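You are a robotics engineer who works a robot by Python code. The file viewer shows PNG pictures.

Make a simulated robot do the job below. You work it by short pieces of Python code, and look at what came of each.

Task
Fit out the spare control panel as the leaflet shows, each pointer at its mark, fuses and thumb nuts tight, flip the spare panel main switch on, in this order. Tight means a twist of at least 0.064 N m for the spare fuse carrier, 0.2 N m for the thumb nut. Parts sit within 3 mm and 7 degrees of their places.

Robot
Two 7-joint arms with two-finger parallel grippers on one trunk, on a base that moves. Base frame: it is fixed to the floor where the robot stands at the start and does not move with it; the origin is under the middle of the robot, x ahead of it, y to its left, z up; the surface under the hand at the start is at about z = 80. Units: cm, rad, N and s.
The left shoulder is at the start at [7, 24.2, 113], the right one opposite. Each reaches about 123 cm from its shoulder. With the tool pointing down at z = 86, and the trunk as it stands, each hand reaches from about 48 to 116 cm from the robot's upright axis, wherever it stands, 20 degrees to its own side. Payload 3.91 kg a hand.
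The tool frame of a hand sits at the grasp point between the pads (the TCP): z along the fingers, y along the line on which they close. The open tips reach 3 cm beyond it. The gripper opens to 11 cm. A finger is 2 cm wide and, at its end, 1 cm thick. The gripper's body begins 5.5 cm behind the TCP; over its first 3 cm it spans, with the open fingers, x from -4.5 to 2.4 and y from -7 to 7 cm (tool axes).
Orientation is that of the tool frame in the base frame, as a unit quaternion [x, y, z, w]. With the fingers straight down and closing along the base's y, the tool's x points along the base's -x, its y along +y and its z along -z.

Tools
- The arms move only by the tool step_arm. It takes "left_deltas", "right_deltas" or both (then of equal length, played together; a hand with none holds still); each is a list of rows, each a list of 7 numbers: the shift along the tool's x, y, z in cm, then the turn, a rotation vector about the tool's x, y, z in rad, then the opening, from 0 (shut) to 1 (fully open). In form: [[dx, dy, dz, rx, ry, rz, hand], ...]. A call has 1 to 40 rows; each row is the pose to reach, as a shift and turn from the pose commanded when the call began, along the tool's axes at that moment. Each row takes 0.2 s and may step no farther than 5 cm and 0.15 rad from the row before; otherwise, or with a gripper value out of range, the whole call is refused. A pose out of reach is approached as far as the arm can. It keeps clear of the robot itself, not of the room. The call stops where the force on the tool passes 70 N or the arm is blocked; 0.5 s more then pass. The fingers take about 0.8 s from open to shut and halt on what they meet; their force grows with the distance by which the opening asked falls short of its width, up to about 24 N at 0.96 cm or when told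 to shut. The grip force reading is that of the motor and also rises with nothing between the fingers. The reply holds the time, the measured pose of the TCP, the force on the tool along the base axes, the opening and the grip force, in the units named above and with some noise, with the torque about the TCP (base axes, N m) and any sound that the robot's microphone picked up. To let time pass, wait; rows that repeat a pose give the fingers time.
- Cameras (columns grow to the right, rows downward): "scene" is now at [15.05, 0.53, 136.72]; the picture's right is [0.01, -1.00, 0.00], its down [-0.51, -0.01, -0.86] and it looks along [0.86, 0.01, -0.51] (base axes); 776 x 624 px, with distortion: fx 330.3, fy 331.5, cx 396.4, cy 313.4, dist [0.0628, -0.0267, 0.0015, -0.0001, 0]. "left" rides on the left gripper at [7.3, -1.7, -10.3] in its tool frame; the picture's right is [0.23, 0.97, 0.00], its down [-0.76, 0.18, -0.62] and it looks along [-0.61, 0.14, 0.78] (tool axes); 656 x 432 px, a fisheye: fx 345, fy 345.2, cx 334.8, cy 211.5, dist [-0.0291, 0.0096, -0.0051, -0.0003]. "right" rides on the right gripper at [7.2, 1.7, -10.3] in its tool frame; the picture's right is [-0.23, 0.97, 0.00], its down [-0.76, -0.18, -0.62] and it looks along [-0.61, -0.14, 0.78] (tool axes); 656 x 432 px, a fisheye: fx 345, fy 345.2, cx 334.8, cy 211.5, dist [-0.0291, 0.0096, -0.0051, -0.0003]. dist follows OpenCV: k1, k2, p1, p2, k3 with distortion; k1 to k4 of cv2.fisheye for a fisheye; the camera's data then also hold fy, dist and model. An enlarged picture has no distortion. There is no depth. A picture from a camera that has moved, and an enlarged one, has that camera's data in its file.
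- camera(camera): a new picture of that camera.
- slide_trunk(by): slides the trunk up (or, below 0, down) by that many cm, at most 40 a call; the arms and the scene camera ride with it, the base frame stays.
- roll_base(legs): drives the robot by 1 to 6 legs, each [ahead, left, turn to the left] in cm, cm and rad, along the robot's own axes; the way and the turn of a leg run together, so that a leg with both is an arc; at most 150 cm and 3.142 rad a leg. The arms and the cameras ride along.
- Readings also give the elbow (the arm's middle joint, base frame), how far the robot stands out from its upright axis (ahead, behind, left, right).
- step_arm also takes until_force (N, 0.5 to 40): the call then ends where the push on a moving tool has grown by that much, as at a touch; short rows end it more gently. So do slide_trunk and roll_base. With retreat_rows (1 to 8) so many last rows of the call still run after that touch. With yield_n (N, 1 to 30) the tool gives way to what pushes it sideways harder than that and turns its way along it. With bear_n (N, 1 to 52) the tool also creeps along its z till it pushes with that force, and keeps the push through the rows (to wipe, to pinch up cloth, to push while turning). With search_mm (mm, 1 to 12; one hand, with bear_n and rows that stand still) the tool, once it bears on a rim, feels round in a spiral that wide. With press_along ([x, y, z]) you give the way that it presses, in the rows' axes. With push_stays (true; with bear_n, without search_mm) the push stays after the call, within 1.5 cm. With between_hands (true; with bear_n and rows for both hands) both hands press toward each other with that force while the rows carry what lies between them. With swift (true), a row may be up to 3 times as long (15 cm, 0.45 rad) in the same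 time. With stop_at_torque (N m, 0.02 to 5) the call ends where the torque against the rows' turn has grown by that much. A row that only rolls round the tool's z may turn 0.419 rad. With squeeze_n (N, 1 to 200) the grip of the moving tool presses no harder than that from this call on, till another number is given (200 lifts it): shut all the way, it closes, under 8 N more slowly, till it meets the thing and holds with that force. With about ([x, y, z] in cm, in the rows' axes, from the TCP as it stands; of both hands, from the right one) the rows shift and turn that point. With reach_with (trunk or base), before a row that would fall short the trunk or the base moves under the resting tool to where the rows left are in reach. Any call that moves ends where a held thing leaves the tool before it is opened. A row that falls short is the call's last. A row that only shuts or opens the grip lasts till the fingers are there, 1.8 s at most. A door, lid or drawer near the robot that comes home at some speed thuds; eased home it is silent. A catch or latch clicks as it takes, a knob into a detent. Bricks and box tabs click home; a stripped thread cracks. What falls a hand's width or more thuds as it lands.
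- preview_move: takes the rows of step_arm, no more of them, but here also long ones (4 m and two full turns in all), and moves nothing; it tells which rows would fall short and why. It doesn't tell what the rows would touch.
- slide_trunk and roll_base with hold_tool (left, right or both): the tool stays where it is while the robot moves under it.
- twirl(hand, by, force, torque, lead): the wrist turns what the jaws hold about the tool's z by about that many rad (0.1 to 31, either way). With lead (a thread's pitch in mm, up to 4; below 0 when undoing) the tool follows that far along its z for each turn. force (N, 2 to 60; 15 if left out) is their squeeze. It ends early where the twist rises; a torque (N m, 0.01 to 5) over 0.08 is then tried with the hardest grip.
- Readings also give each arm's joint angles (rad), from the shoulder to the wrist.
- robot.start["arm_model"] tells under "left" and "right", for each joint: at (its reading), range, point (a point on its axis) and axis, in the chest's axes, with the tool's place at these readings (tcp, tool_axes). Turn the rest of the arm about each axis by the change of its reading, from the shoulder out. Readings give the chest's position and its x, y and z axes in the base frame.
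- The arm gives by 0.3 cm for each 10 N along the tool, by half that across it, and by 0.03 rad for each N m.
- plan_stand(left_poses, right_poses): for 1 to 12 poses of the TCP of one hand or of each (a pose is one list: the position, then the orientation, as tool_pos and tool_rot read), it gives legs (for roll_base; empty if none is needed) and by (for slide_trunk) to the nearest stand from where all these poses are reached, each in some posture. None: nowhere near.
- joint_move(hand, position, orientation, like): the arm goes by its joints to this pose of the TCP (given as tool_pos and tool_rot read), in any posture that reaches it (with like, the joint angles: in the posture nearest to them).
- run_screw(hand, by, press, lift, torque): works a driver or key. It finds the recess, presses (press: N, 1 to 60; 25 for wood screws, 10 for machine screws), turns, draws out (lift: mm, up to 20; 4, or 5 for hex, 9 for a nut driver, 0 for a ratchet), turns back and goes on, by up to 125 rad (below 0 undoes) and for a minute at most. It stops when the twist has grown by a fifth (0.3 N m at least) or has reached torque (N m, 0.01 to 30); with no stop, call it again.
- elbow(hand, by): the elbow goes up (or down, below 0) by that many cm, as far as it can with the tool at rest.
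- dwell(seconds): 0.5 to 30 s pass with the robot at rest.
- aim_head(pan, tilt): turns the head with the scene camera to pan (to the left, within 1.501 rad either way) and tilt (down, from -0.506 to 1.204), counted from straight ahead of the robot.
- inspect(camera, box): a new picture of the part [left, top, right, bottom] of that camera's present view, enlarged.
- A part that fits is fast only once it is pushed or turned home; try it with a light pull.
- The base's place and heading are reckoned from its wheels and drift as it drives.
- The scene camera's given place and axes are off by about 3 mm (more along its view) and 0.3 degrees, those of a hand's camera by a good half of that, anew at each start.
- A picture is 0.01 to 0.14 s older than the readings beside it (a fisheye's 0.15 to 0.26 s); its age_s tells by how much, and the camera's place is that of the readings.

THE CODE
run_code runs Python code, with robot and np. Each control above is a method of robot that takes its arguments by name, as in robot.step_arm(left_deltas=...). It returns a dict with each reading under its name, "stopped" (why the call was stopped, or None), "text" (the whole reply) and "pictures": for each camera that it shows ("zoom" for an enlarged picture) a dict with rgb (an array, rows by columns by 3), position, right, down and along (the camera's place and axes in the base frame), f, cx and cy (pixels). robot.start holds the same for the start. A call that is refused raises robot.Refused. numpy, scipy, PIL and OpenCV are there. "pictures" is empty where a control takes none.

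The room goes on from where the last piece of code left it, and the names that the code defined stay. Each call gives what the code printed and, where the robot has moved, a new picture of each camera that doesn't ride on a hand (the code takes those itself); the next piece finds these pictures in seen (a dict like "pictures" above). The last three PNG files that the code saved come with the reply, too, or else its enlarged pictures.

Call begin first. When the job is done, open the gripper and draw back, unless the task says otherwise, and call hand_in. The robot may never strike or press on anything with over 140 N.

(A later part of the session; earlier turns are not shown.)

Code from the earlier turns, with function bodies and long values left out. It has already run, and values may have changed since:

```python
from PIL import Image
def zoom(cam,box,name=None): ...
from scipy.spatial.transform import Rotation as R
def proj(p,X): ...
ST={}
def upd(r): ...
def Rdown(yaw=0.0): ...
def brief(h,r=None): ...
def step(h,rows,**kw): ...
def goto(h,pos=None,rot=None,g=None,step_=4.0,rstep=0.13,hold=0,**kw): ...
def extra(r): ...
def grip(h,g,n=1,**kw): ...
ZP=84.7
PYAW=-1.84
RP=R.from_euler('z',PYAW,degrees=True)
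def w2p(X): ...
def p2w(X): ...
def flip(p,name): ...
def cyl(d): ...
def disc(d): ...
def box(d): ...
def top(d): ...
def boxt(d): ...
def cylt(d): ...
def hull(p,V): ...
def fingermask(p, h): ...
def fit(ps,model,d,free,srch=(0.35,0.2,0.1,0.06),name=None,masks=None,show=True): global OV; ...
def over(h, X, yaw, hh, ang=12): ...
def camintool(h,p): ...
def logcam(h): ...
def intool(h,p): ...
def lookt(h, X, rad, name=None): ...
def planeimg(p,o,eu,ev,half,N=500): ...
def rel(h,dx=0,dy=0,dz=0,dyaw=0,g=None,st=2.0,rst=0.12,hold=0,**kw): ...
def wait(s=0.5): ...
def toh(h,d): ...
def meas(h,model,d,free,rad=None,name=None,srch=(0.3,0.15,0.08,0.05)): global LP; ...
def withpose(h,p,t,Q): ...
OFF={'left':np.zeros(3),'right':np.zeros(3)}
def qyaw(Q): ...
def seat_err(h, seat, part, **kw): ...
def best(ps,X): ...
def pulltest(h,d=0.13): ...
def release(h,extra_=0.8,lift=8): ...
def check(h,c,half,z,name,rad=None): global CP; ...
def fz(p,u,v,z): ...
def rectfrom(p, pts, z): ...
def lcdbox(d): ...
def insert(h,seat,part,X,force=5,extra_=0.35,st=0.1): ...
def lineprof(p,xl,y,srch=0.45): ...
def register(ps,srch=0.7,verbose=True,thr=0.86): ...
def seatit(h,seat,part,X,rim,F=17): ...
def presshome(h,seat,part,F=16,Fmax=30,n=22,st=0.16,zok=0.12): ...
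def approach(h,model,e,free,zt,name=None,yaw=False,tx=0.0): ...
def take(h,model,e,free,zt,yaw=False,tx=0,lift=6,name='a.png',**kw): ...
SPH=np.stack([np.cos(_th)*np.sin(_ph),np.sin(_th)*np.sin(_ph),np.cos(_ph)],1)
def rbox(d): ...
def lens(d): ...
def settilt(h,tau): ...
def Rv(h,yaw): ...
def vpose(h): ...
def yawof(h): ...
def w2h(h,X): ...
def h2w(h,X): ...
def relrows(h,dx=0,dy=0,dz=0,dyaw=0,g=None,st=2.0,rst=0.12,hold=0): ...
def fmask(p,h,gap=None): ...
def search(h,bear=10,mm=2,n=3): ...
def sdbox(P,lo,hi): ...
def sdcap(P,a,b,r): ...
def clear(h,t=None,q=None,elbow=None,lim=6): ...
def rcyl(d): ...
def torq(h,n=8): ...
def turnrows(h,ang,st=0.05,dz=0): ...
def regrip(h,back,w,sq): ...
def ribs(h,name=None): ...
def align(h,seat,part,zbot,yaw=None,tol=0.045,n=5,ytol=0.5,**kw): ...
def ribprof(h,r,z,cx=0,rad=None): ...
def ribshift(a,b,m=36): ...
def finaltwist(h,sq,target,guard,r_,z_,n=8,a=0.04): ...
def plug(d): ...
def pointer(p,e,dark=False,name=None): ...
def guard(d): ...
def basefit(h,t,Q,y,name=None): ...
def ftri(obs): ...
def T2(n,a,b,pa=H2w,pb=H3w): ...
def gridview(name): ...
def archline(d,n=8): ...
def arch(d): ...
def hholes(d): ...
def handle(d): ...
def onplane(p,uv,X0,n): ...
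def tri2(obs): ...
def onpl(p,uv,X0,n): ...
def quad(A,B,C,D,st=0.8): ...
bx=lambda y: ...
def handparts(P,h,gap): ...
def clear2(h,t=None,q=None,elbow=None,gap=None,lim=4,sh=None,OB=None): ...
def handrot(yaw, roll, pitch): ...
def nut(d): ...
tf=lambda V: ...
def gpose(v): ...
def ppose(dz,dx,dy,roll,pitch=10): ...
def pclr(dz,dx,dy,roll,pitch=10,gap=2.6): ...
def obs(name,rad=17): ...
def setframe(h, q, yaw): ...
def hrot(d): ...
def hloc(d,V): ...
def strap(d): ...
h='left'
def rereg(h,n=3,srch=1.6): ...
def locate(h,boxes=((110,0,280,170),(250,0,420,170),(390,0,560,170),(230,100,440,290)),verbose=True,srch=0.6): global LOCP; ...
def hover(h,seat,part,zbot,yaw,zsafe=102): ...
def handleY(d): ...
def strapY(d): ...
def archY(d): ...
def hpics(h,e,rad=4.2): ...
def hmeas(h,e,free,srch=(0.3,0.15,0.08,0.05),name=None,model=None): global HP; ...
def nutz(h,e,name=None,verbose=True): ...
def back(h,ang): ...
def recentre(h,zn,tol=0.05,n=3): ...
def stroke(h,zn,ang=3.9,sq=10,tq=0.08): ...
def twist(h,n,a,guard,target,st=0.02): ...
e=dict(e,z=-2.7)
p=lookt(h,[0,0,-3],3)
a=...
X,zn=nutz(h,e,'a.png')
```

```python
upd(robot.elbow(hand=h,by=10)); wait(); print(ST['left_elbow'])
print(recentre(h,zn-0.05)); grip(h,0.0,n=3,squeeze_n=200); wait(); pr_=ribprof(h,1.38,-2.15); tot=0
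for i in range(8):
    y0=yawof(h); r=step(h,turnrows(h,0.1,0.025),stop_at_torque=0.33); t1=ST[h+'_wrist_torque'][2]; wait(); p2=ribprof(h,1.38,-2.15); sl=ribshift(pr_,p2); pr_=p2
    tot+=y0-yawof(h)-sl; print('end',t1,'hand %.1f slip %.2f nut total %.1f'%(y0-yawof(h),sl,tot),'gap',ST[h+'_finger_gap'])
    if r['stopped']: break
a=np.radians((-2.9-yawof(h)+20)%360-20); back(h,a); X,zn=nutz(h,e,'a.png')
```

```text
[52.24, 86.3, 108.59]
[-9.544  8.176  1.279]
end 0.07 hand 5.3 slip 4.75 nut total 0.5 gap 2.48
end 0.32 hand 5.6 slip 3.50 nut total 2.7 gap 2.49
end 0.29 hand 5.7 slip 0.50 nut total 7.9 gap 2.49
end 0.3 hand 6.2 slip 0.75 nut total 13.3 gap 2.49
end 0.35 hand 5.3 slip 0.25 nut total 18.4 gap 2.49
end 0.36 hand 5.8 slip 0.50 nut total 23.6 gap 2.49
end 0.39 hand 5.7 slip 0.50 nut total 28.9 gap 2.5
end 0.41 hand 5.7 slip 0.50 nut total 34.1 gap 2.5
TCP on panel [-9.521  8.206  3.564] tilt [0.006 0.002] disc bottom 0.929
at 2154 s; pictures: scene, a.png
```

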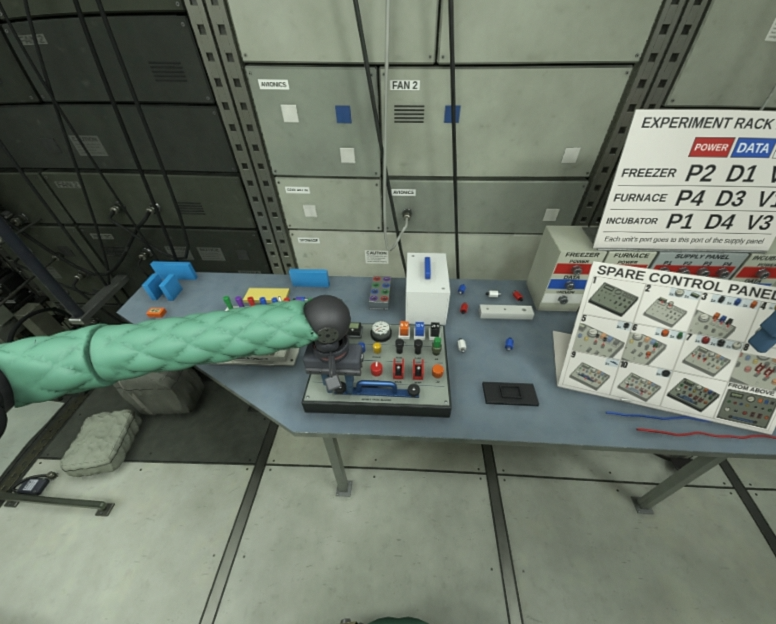

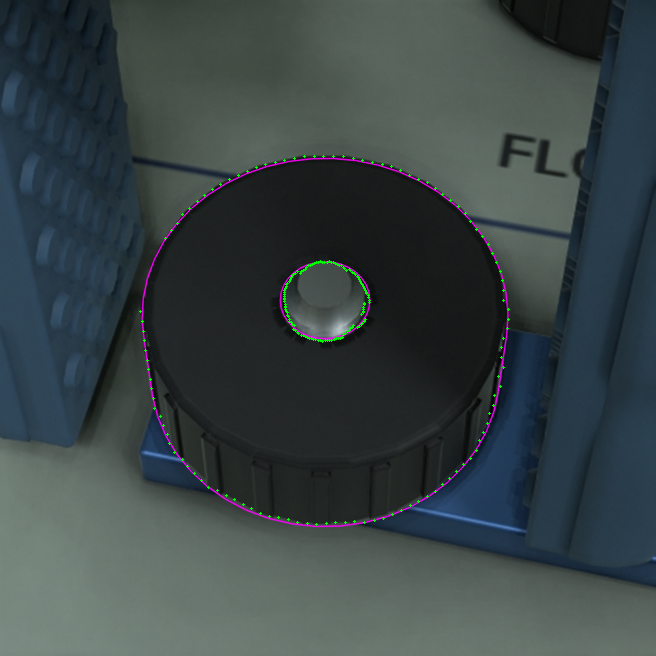

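```python
rel(h,dz=2.5,st=0.5,until_force=4); rel(h,dz=5); wait()
seat=[-9.505,-8.21,0.5]
hover(h,seat,np.array([0,0,-2.83]),3.2,0,zsafe=96)
X=align(h,seat,np.array([0,0,-2.83]),2.8,0,tol=0.06,ytol=1.5)
r=rel(h,dz=-(X[2]-0.85),st=0.3,until_force=3); wait(); brief(h)
if not r['stopped']:
    X,zn=nutz(h,e,'a.png'); print(recentre(h,zn-0.05)); grip(h,0.0,n=3,squeeze_n=200); wait(); pr_=ribprof(h,1.38,-2.15); tot=0
    for i in range(5):
        y0=yawof(h); r=step(h,turnrows(h,0.1,0.025),stop_at_torque=0.31); t1=ST[h+'_wrist_torque'][2]; wait(); p2=ribprof(h,1.38,-2.15); sl=ribshift(pr_,p2); pr_=p2
        tot+=y0-yawof(h)-sl; print('end',t1,'hand %.1f slip %.2f nut total %.1f'%(y0-yawof(h),sl,tot),'gap',ST[h+'_finger_gap'])
        if r['stopped'] or t1>=0.28 or tot>8: break
    grip(h,3.4/11); wait(); rel(h,dz=2.5,st=0.5,until_force=4); rel(h,dz=6); wait(); brief(h)
```

```text
left pos [66.53 21.8  90.69] yaw -1.9 zax [ 0.004 -0.    -1.   ] F [-0.6 -0.3  0.7] T [0.01 0.   0.  ] gap 3.4 gf 0.1 stop None
reg ['BOARD', 'J2', 'SPARE', 'TASK', 'TEST'] 0 lamps 11 line pts; w [ 0.147 -0.038  0.07 ] [0.0006, 0.0027, -0.0012] med res 0.16
part at [-9.455 -8.264  3.277] hand yaw on panel 0.52 tilt [-0.001 -0.001] map-reading [-0.799  0.579  0.117]
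part at [-9.557 -8.252  2.821] hand yaw on panel 0.52 tilt [-0.001 -0.001] map-reading [-0.891  0.575  0.121]
part at [-9.463 -8.236  2.83 ] hand yaw on panel 0.53 tilt [-0.001 -0.001] map-reading [-0.816  0.508 -0.01 ]
left pos [66.5  21.82 88.28] yaw -1.9 zax [ 0.004 -0.    -1.   ] F [-0.3  0.1 -0.5] T [-0.03  0.    0.01] gap 3.4 gf 0.0 stop None
TCP on panel [-9.535 -8.252  3.673] tilt [-0.004 -0.   ] disc bottom 0.934
[-9.525 -8.252  1.373]
end 0.34 hand 5.8 slip 0.50 nut total 5.3 gap 2.54
left pos [66.53 21.95 96.77] yaw -7.8 zax [-0.002  0.    -1.   ] F [-0.5 -0.5 -0.8] T [-0.02  0.01 -0.03] gap 3.41 gf 0.1 stop None
at 2174 s; pictures: scene, a.png
```

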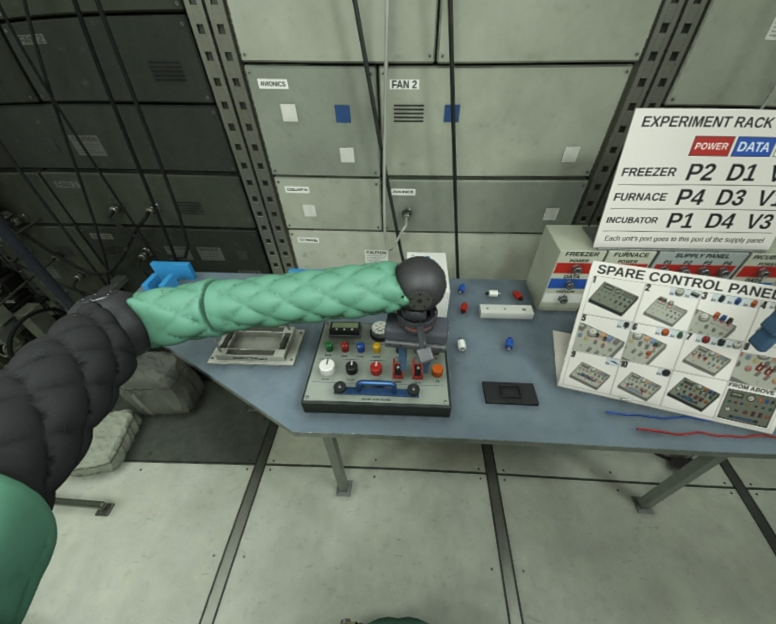

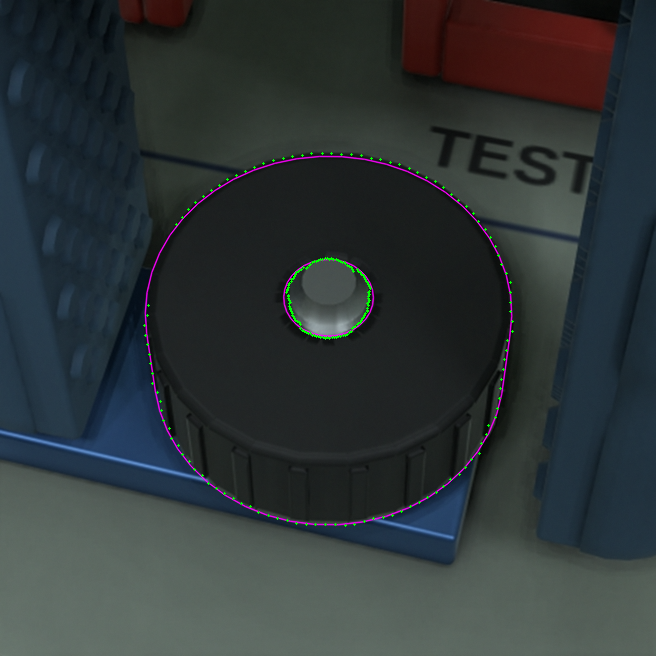

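```python
goto(h,p2w([2,0,28])-OFF[h],Rdown(PYAW-0.7),g=1.0); wait(); brief(h)
t,Q=vpose(h); t=t+OFF[h]; Q=R.from_euler('z',0.7,degrees=True)*Q
p=withpose(h,lookt(h,Q.inv().apply(p2w([0,0,0])-t),17),t,Q)
im=planeimg(p,p2w([0,0,1.0]),RP.apply([0,-1,0]),RP.apply([-1,0,0]),19,N=1000); Image.fromarray(im[150:850]).save('a.png')
upd(robot.aim_head(pan=-0.75,tilt=0.6)); wait()
p0=robot.camera(camera='scene')['pictures']['scene']
uv=proj(p0,np.array([64.5,-48.5,85])); print(uv); zoom('scene',[uv[0]-75,uv[1]-45,uv[0]+45,uv[1]+45],'b.png')
uv=proj(p0,np.array([73,-35,93])); zoom('scene',[uv[0]-110,uv[1]-80,uv[0]+100,uv[1]+80],'c.png')
```

```text
left pos [ 78.3   29.58 112.62] yaw -2.6 zax [ 0.  0. -1.] F [-0.1  0.   0.2] T [-0.01  0.    0.01] gap 11.0 gf 0.0 stop None
[464.6   347.337]
at 2178 s; pictures: scene, a.png, b.png, c.png
```

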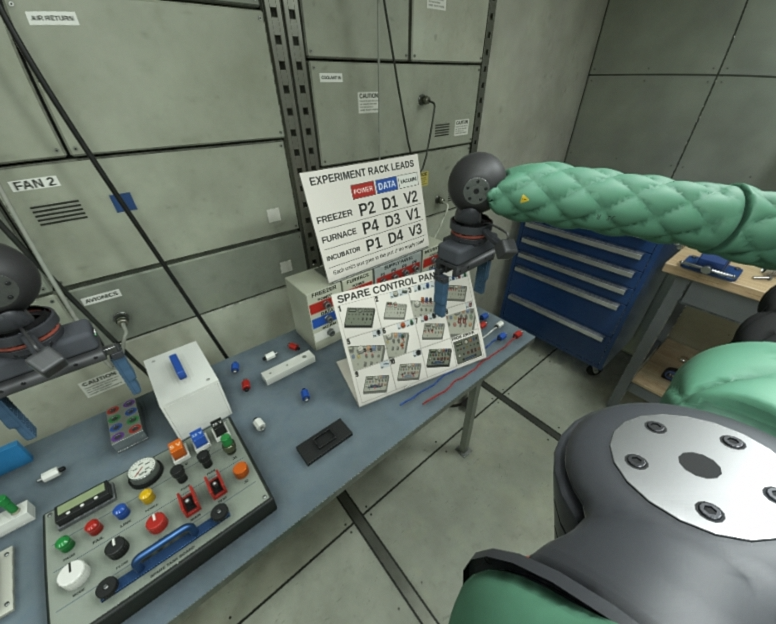

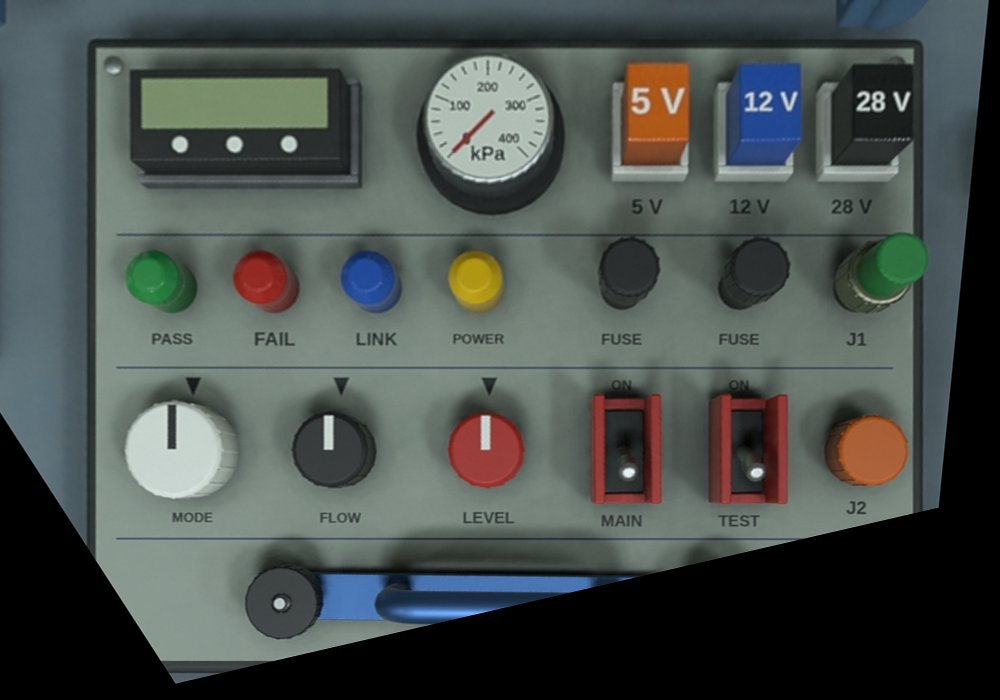

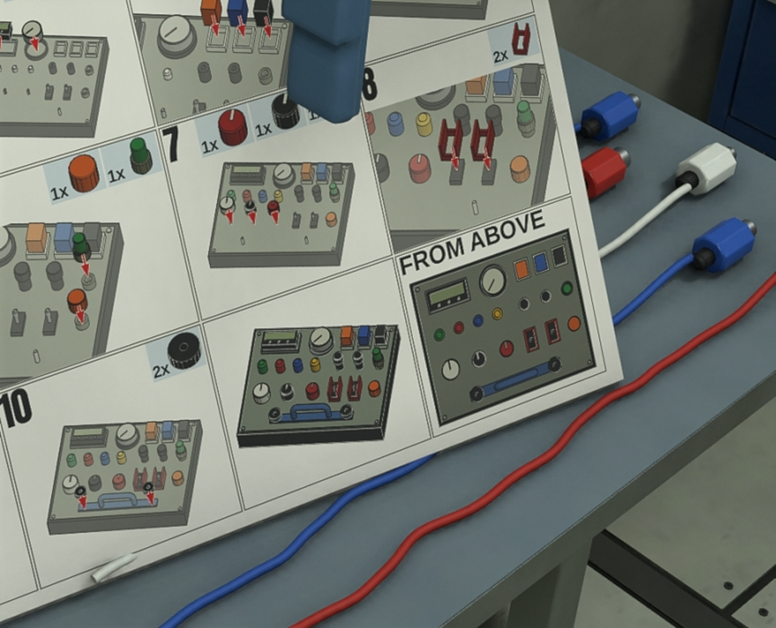

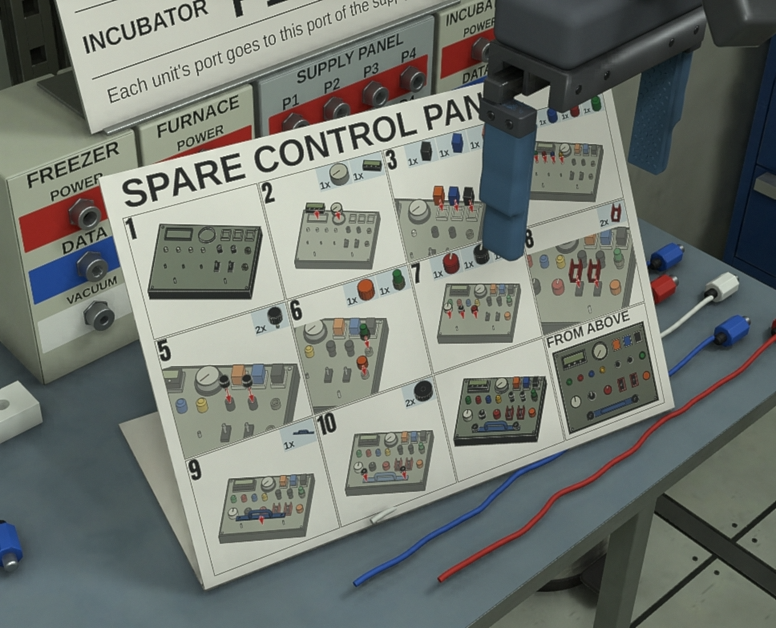

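```python
upd(robot.aim_head(pan=0.0,tilt=0.8))
LV=[]
for px,py in ((1.5,-3.0),(-8.5,-3.0)):
    goto(h,p2w([px,py,11])-OFF[h],Rdown(PYAW-0.7),g=7/11); wait()
    t,Q=locate(h,verbose=False); LV.append(withpose(h,lookt(h,Q.inv().apply(p2w([-4.2,-4.61,2])-t),2.4),t,Q))
def lever(d):
    a=np.radians(d['ang']); u=np.array([np.sin(a),0,np.cos(a)]); P0=np.array([d['px'],d['py'],d['pz']])
    C=np.array([p2w(P0+u*d['L']),p2w(P0+u*(d['L']-0.5))]); return [(C[:,None]+d['r']*SPH[None]).reshape(-1,3)]
Xw=p2w([-4.4,-4.61,2.6]); LD=dict(x=Xw[0],y=Xw[1],z=Xw[2],px=-3.8,py=-4.61,pz=0.8,ang=-20,L=2.1,r=0.33)
LD=fit(LV,lever,LD,['py','ang','L','r'],srch=(0.3,0.15,0.08,0.05),name='a.png')
a=np.radians(LD['ang']); print('ball centre',LD['px']+LD['L']*np.sin(a),LD['pz']+LD['L']*np.cos(a))
```

```text
fit {'x': np.float64(70.904), 'y': np.float64(25.871), 'z': np.float64(87.3), 'px': -3.8, 'py': -4.612, 'pz': 0.8, 'ang': -17.894, 'L': 2.169, 'r': 0.35} n 218 med 0.009 inl 0.88
ball centre -4.466379506777018 2.8639474218017273
at 2183 s; pictures: scene, a.png
```

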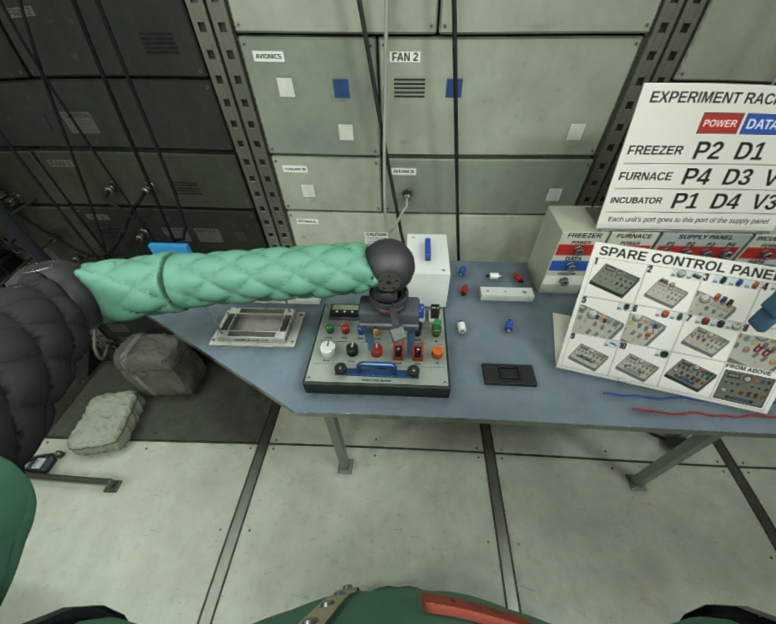

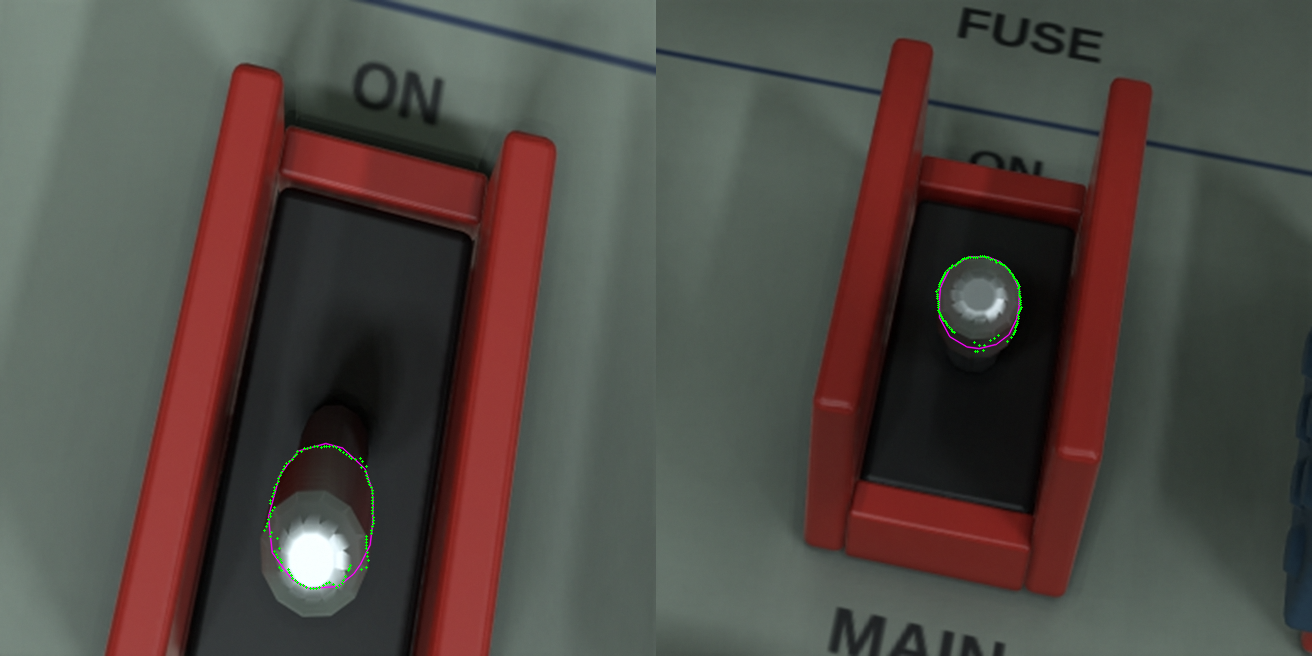

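```python
grip(h,1.45/11); wait(); g=ST['left_finger_gap']; print(g)
ftip=np.array([0,-(g/2+0.53),-2.83]); sw=[-6.95,-4.61,2.15]
hover(h,sw,ftip,5.0,0,zsafe=95.5)
X=align(h,sw,ftip,4.6,0,tol=0.06,ytol=0.8)
r=rel(h,dz=-(X[2]-2.15),st=0.4,until_force=2.5); wait(); brief(h)
X,Q,t=seat_err(h,sw,ftip,verbose=False)
p=lookt(h,[1,-1,-3],3.2); flip(p,'a.png')
```

```text
1.49
left pos [69.43 26.69 92.47] yaw -2.6 zax [-0.002 -0.002 -1.   ] F [0.4 0.8 0.1] T [-0.02 -0.02  0.02] gap 1.49 gf 0.0 stop None
reg ['BOARD', 'FLOW', 'J2', 'LEVEL', 'LINK', 'MAIN', 'SPARE', 'TASK', 'TEST'] 0 lamps 34 line pts; w [ 0.03  -0.177  0.156] [-0.0007, 0.0021, 0.0005] med res 0.25
part at [-6.839 -4.713  5.149] hand yaw on panel -0.07 tilt [0.004 0.003] map-reading [-0.913  0.439  0.206]
part at [-6.921 -4.558  4.592] hand yaw on panel -0.06 tilt [0.005 0.003] map-reading [-0.859  0.626  0.049]
left pos [69.36 26.68 89.56] yaw -2.6 zax [-0.002 -0.002 -1.   ] F [ 0.2  0.3 -0.2] T [ 0.01  0.   -0.03] gap 1.49 gf 0.1 stop None
part at [-6.896 -4.62   2.137] hand yaw on panel -0.07 tilt [0.004 0.003] map-reading [-0.897  0.544  0.103]
at 2191 s; pictures: scene, a.png
```

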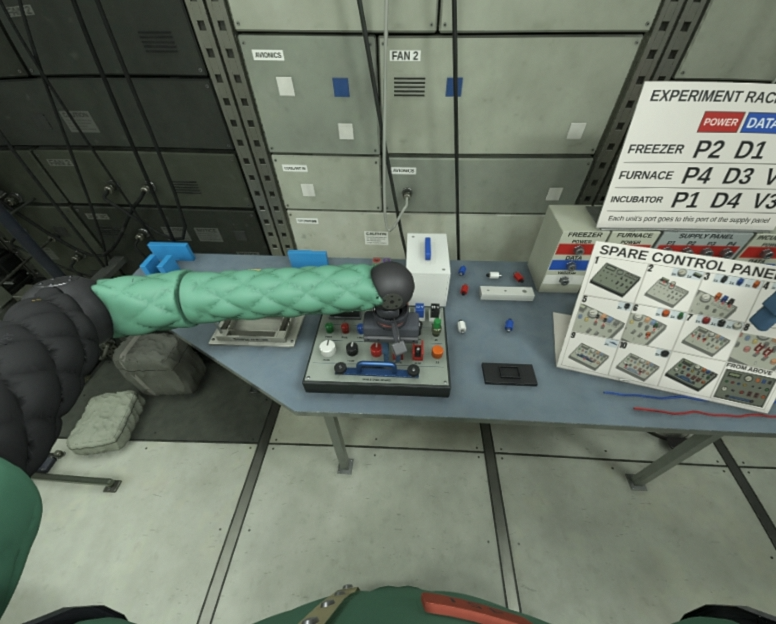

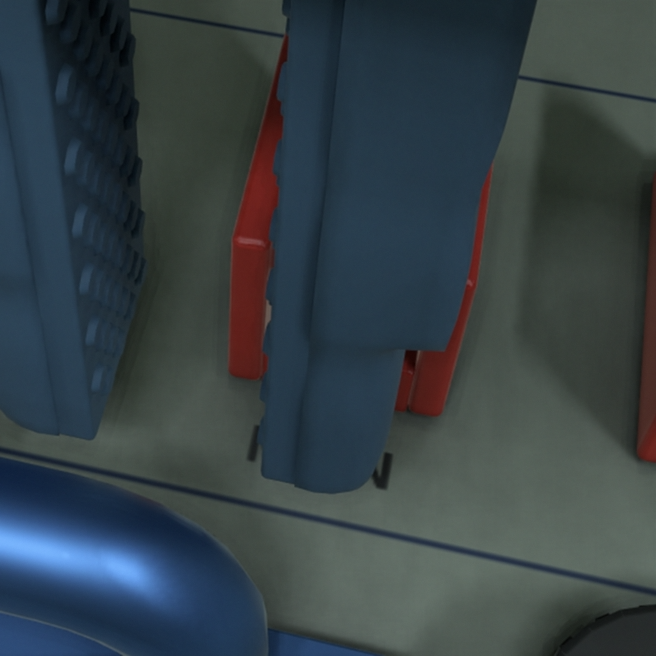

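```python
r=rel(h,dx=0.75,st=0.15,until_force=2.5); wait(); X,Q,t=seat_err(h,sw,ftip,verbose=False); print(ST['left_mean force'])
if not r['stopped'] and abs(X[1]+4.61)<0.2:
    for i in range(4):
        dx=min(0.45,-4.70-X[0])
        if dx<0.1: break
        r=rel(h,dx=dx,st=0.08,until_force=7); r2=wait(); X,Q,t=seat_err(h,sw,ftip,verbose=False); print(ST['left_mean force'],extra(r2))
        if r['stopped'] or 'heard' in r['text']+r2['text']: break
    rel(h,dx=-1.0,st=0.25); rel(h,dz=3,st=0.5,until_force=4); rel(h,dz=4); wait()
goto(h,p2w([1.5,-3.0,11])-OFF[h],Rdown(PYAW-0.7),g=9/11); wait()
t,Q=locate(h,verbose=False); p=withpose(h,lookt(h,Q.inv().apply(p2w([-3.8,-6.9,2])-t),4.6),t,Q); flip(p,'a.png'); SWP=p
```

```text
part at [-6.107 -4.613  2.119] hand yaw on panel -0.05 tilt [0.004 0.003] map-reading [-0.889  0.485 -0.005]
[0.15, -0.1, -0.01]
part at [-5.722 -4.608  2.157] hand yaw on panel -0.09 tilt [0.005 0.002] map-reading [-0.92   0.617  0.134]
[-2.24, 0.52, 0.8] []
part at [-5.185 -4.644  2.209] hand yaw on panel 0.40 tilt [0.007 0.001] map-reading [-0.901  0.499 -0.002]
[-1.02, 0.46, 0.21] []
  >> ['heard: click']
part at [-4.739 -4.652  2.166] hand yaw on panel 0.41 tilt [0.006 0.001] map-reading [-0.878  0.537  0.035]
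[0.21, -0.12, 0.21] []
at 2205 s; pictures: scene, a.png
```

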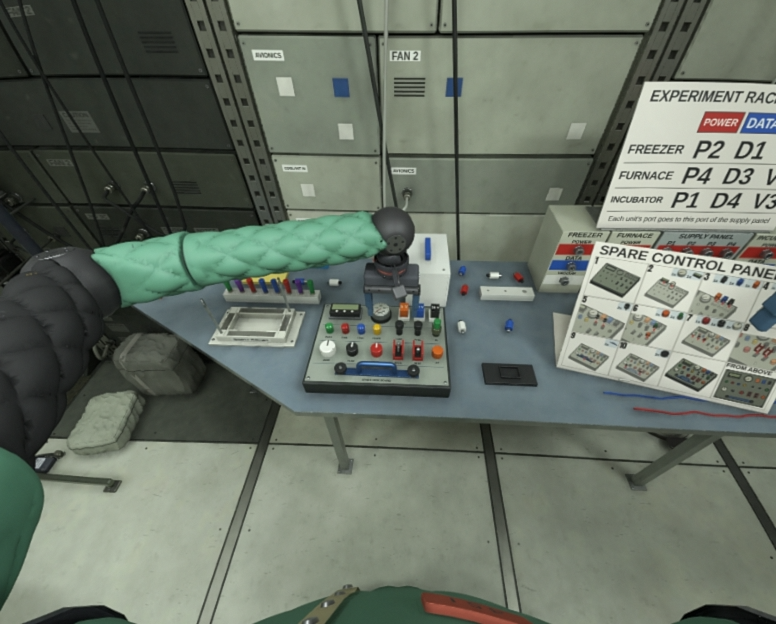

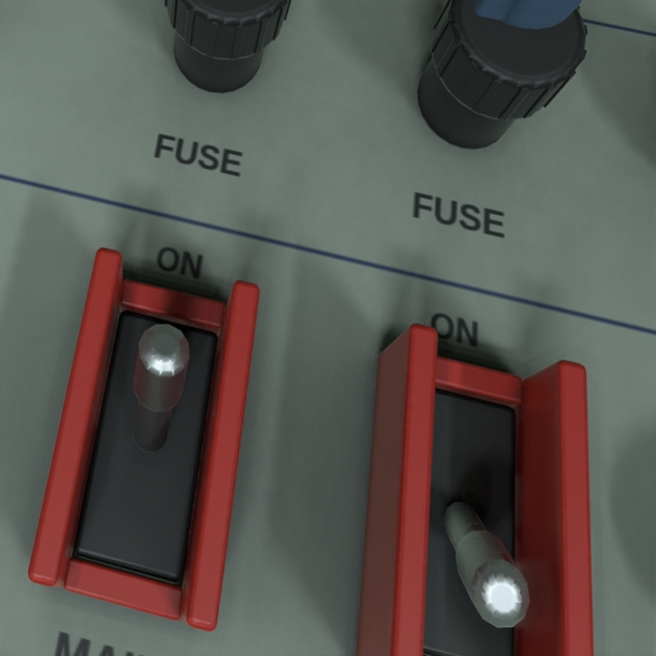

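```python
print('MAIN tip',w2p(fz(SWP,163,350,ZP+3.05)),'TEST tip',w2p(fz(SWP,501,594,ZP+3.05)))
goto(h,p2w([-1.5,0,29])-OFF[h],Rdown(PYAW-0.7),g=1.0); wait()
t,Q=vpose(h); t=t+OFF[h]; Q=R.from_euler('z',0.7,degrees=True)*Q
p=withpose(h,lookt(h,Q.inv().apply(p2w([0,0,0])-t),18),t,Q)
im=planeimg(p,p2w([0,0,1.0]),RP.apply([0,-1,0]),RP.apply([-1,0,0]),19,N=1000); Image.fromarray(im[150:850]).save('a.png')
goto(h,[57,56,118],Rdown(0),g=1.0); r=robot.dwell(seconds=4); upd(r); print(extra(r)); brief('left'); brief('right')
upd(robot.aim_head(pan=-0.15,tilt=0.68)); wait()
p0=robot.camera(camera='scene')['pictures']['scene']; uv=proj(p0,np.array([75,30,85])); zoom('scene',[uv[0]-95,uv[1]-75,uv[0]+95,uv[1]+75],'b.png');
```

```text
MAIN tip [-2.968 -4.598  3.05 ] TEST tip [-4.646 -9.239  3.05 ]
[]
left pos [ 56.89  56.06 117.96] yaw 0.1 zax [-0.006 -0.004 -1.   ] F [ 1.   0.2 -1.3] T [ 0.02 -0.01  0.02] gap 10.99 gf 0.1 stop None
right pos [ 54.03 -27.02 118.16] yaw -0.3 zax [ 0.004 -0.002 -1.   ] F [ 0.9  0.4 -0.3] T [-0.01 -0.01  0.  ] gap 10.96 gf 0.1 stop None
at 2215 s; pictures: scene, a.png, b.png
```

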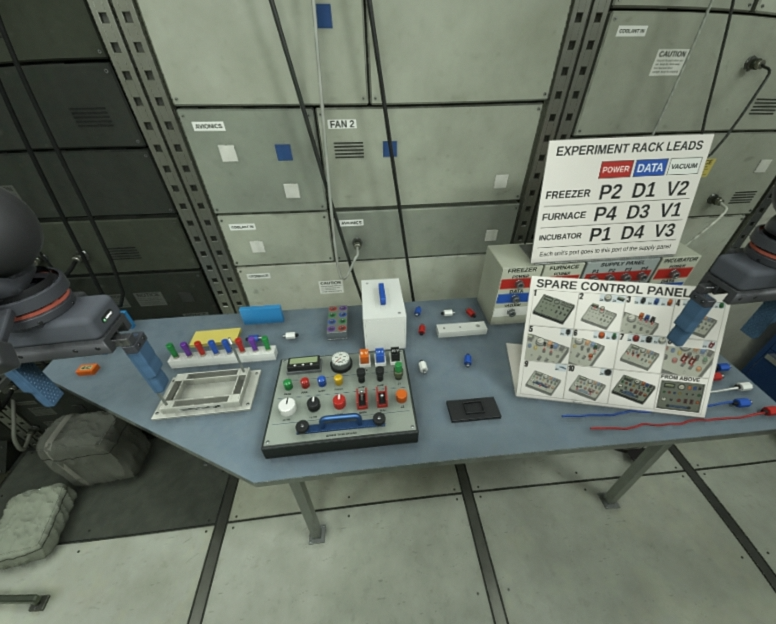

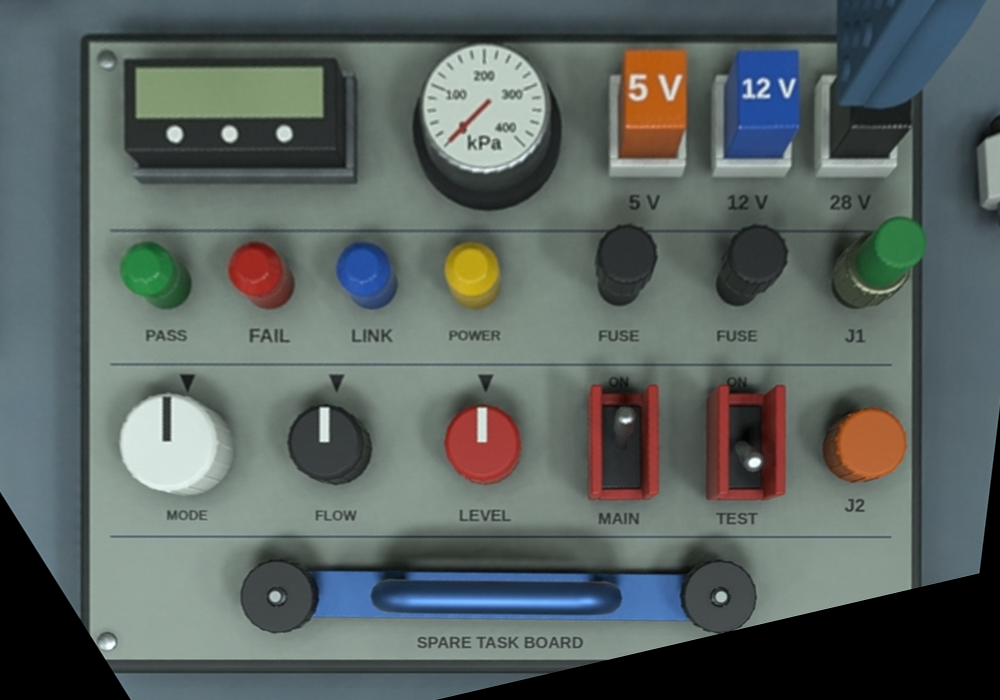

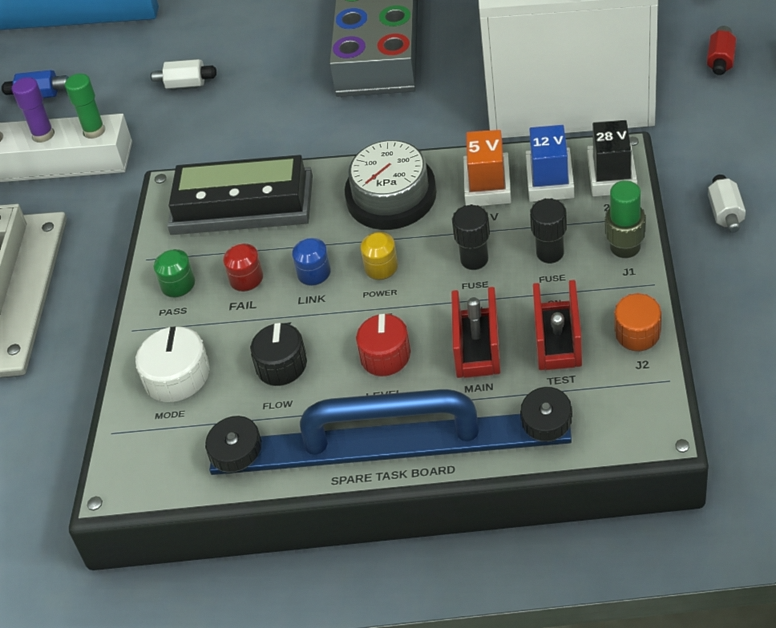

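Request:
hand_in()

```text
Handed in.
```

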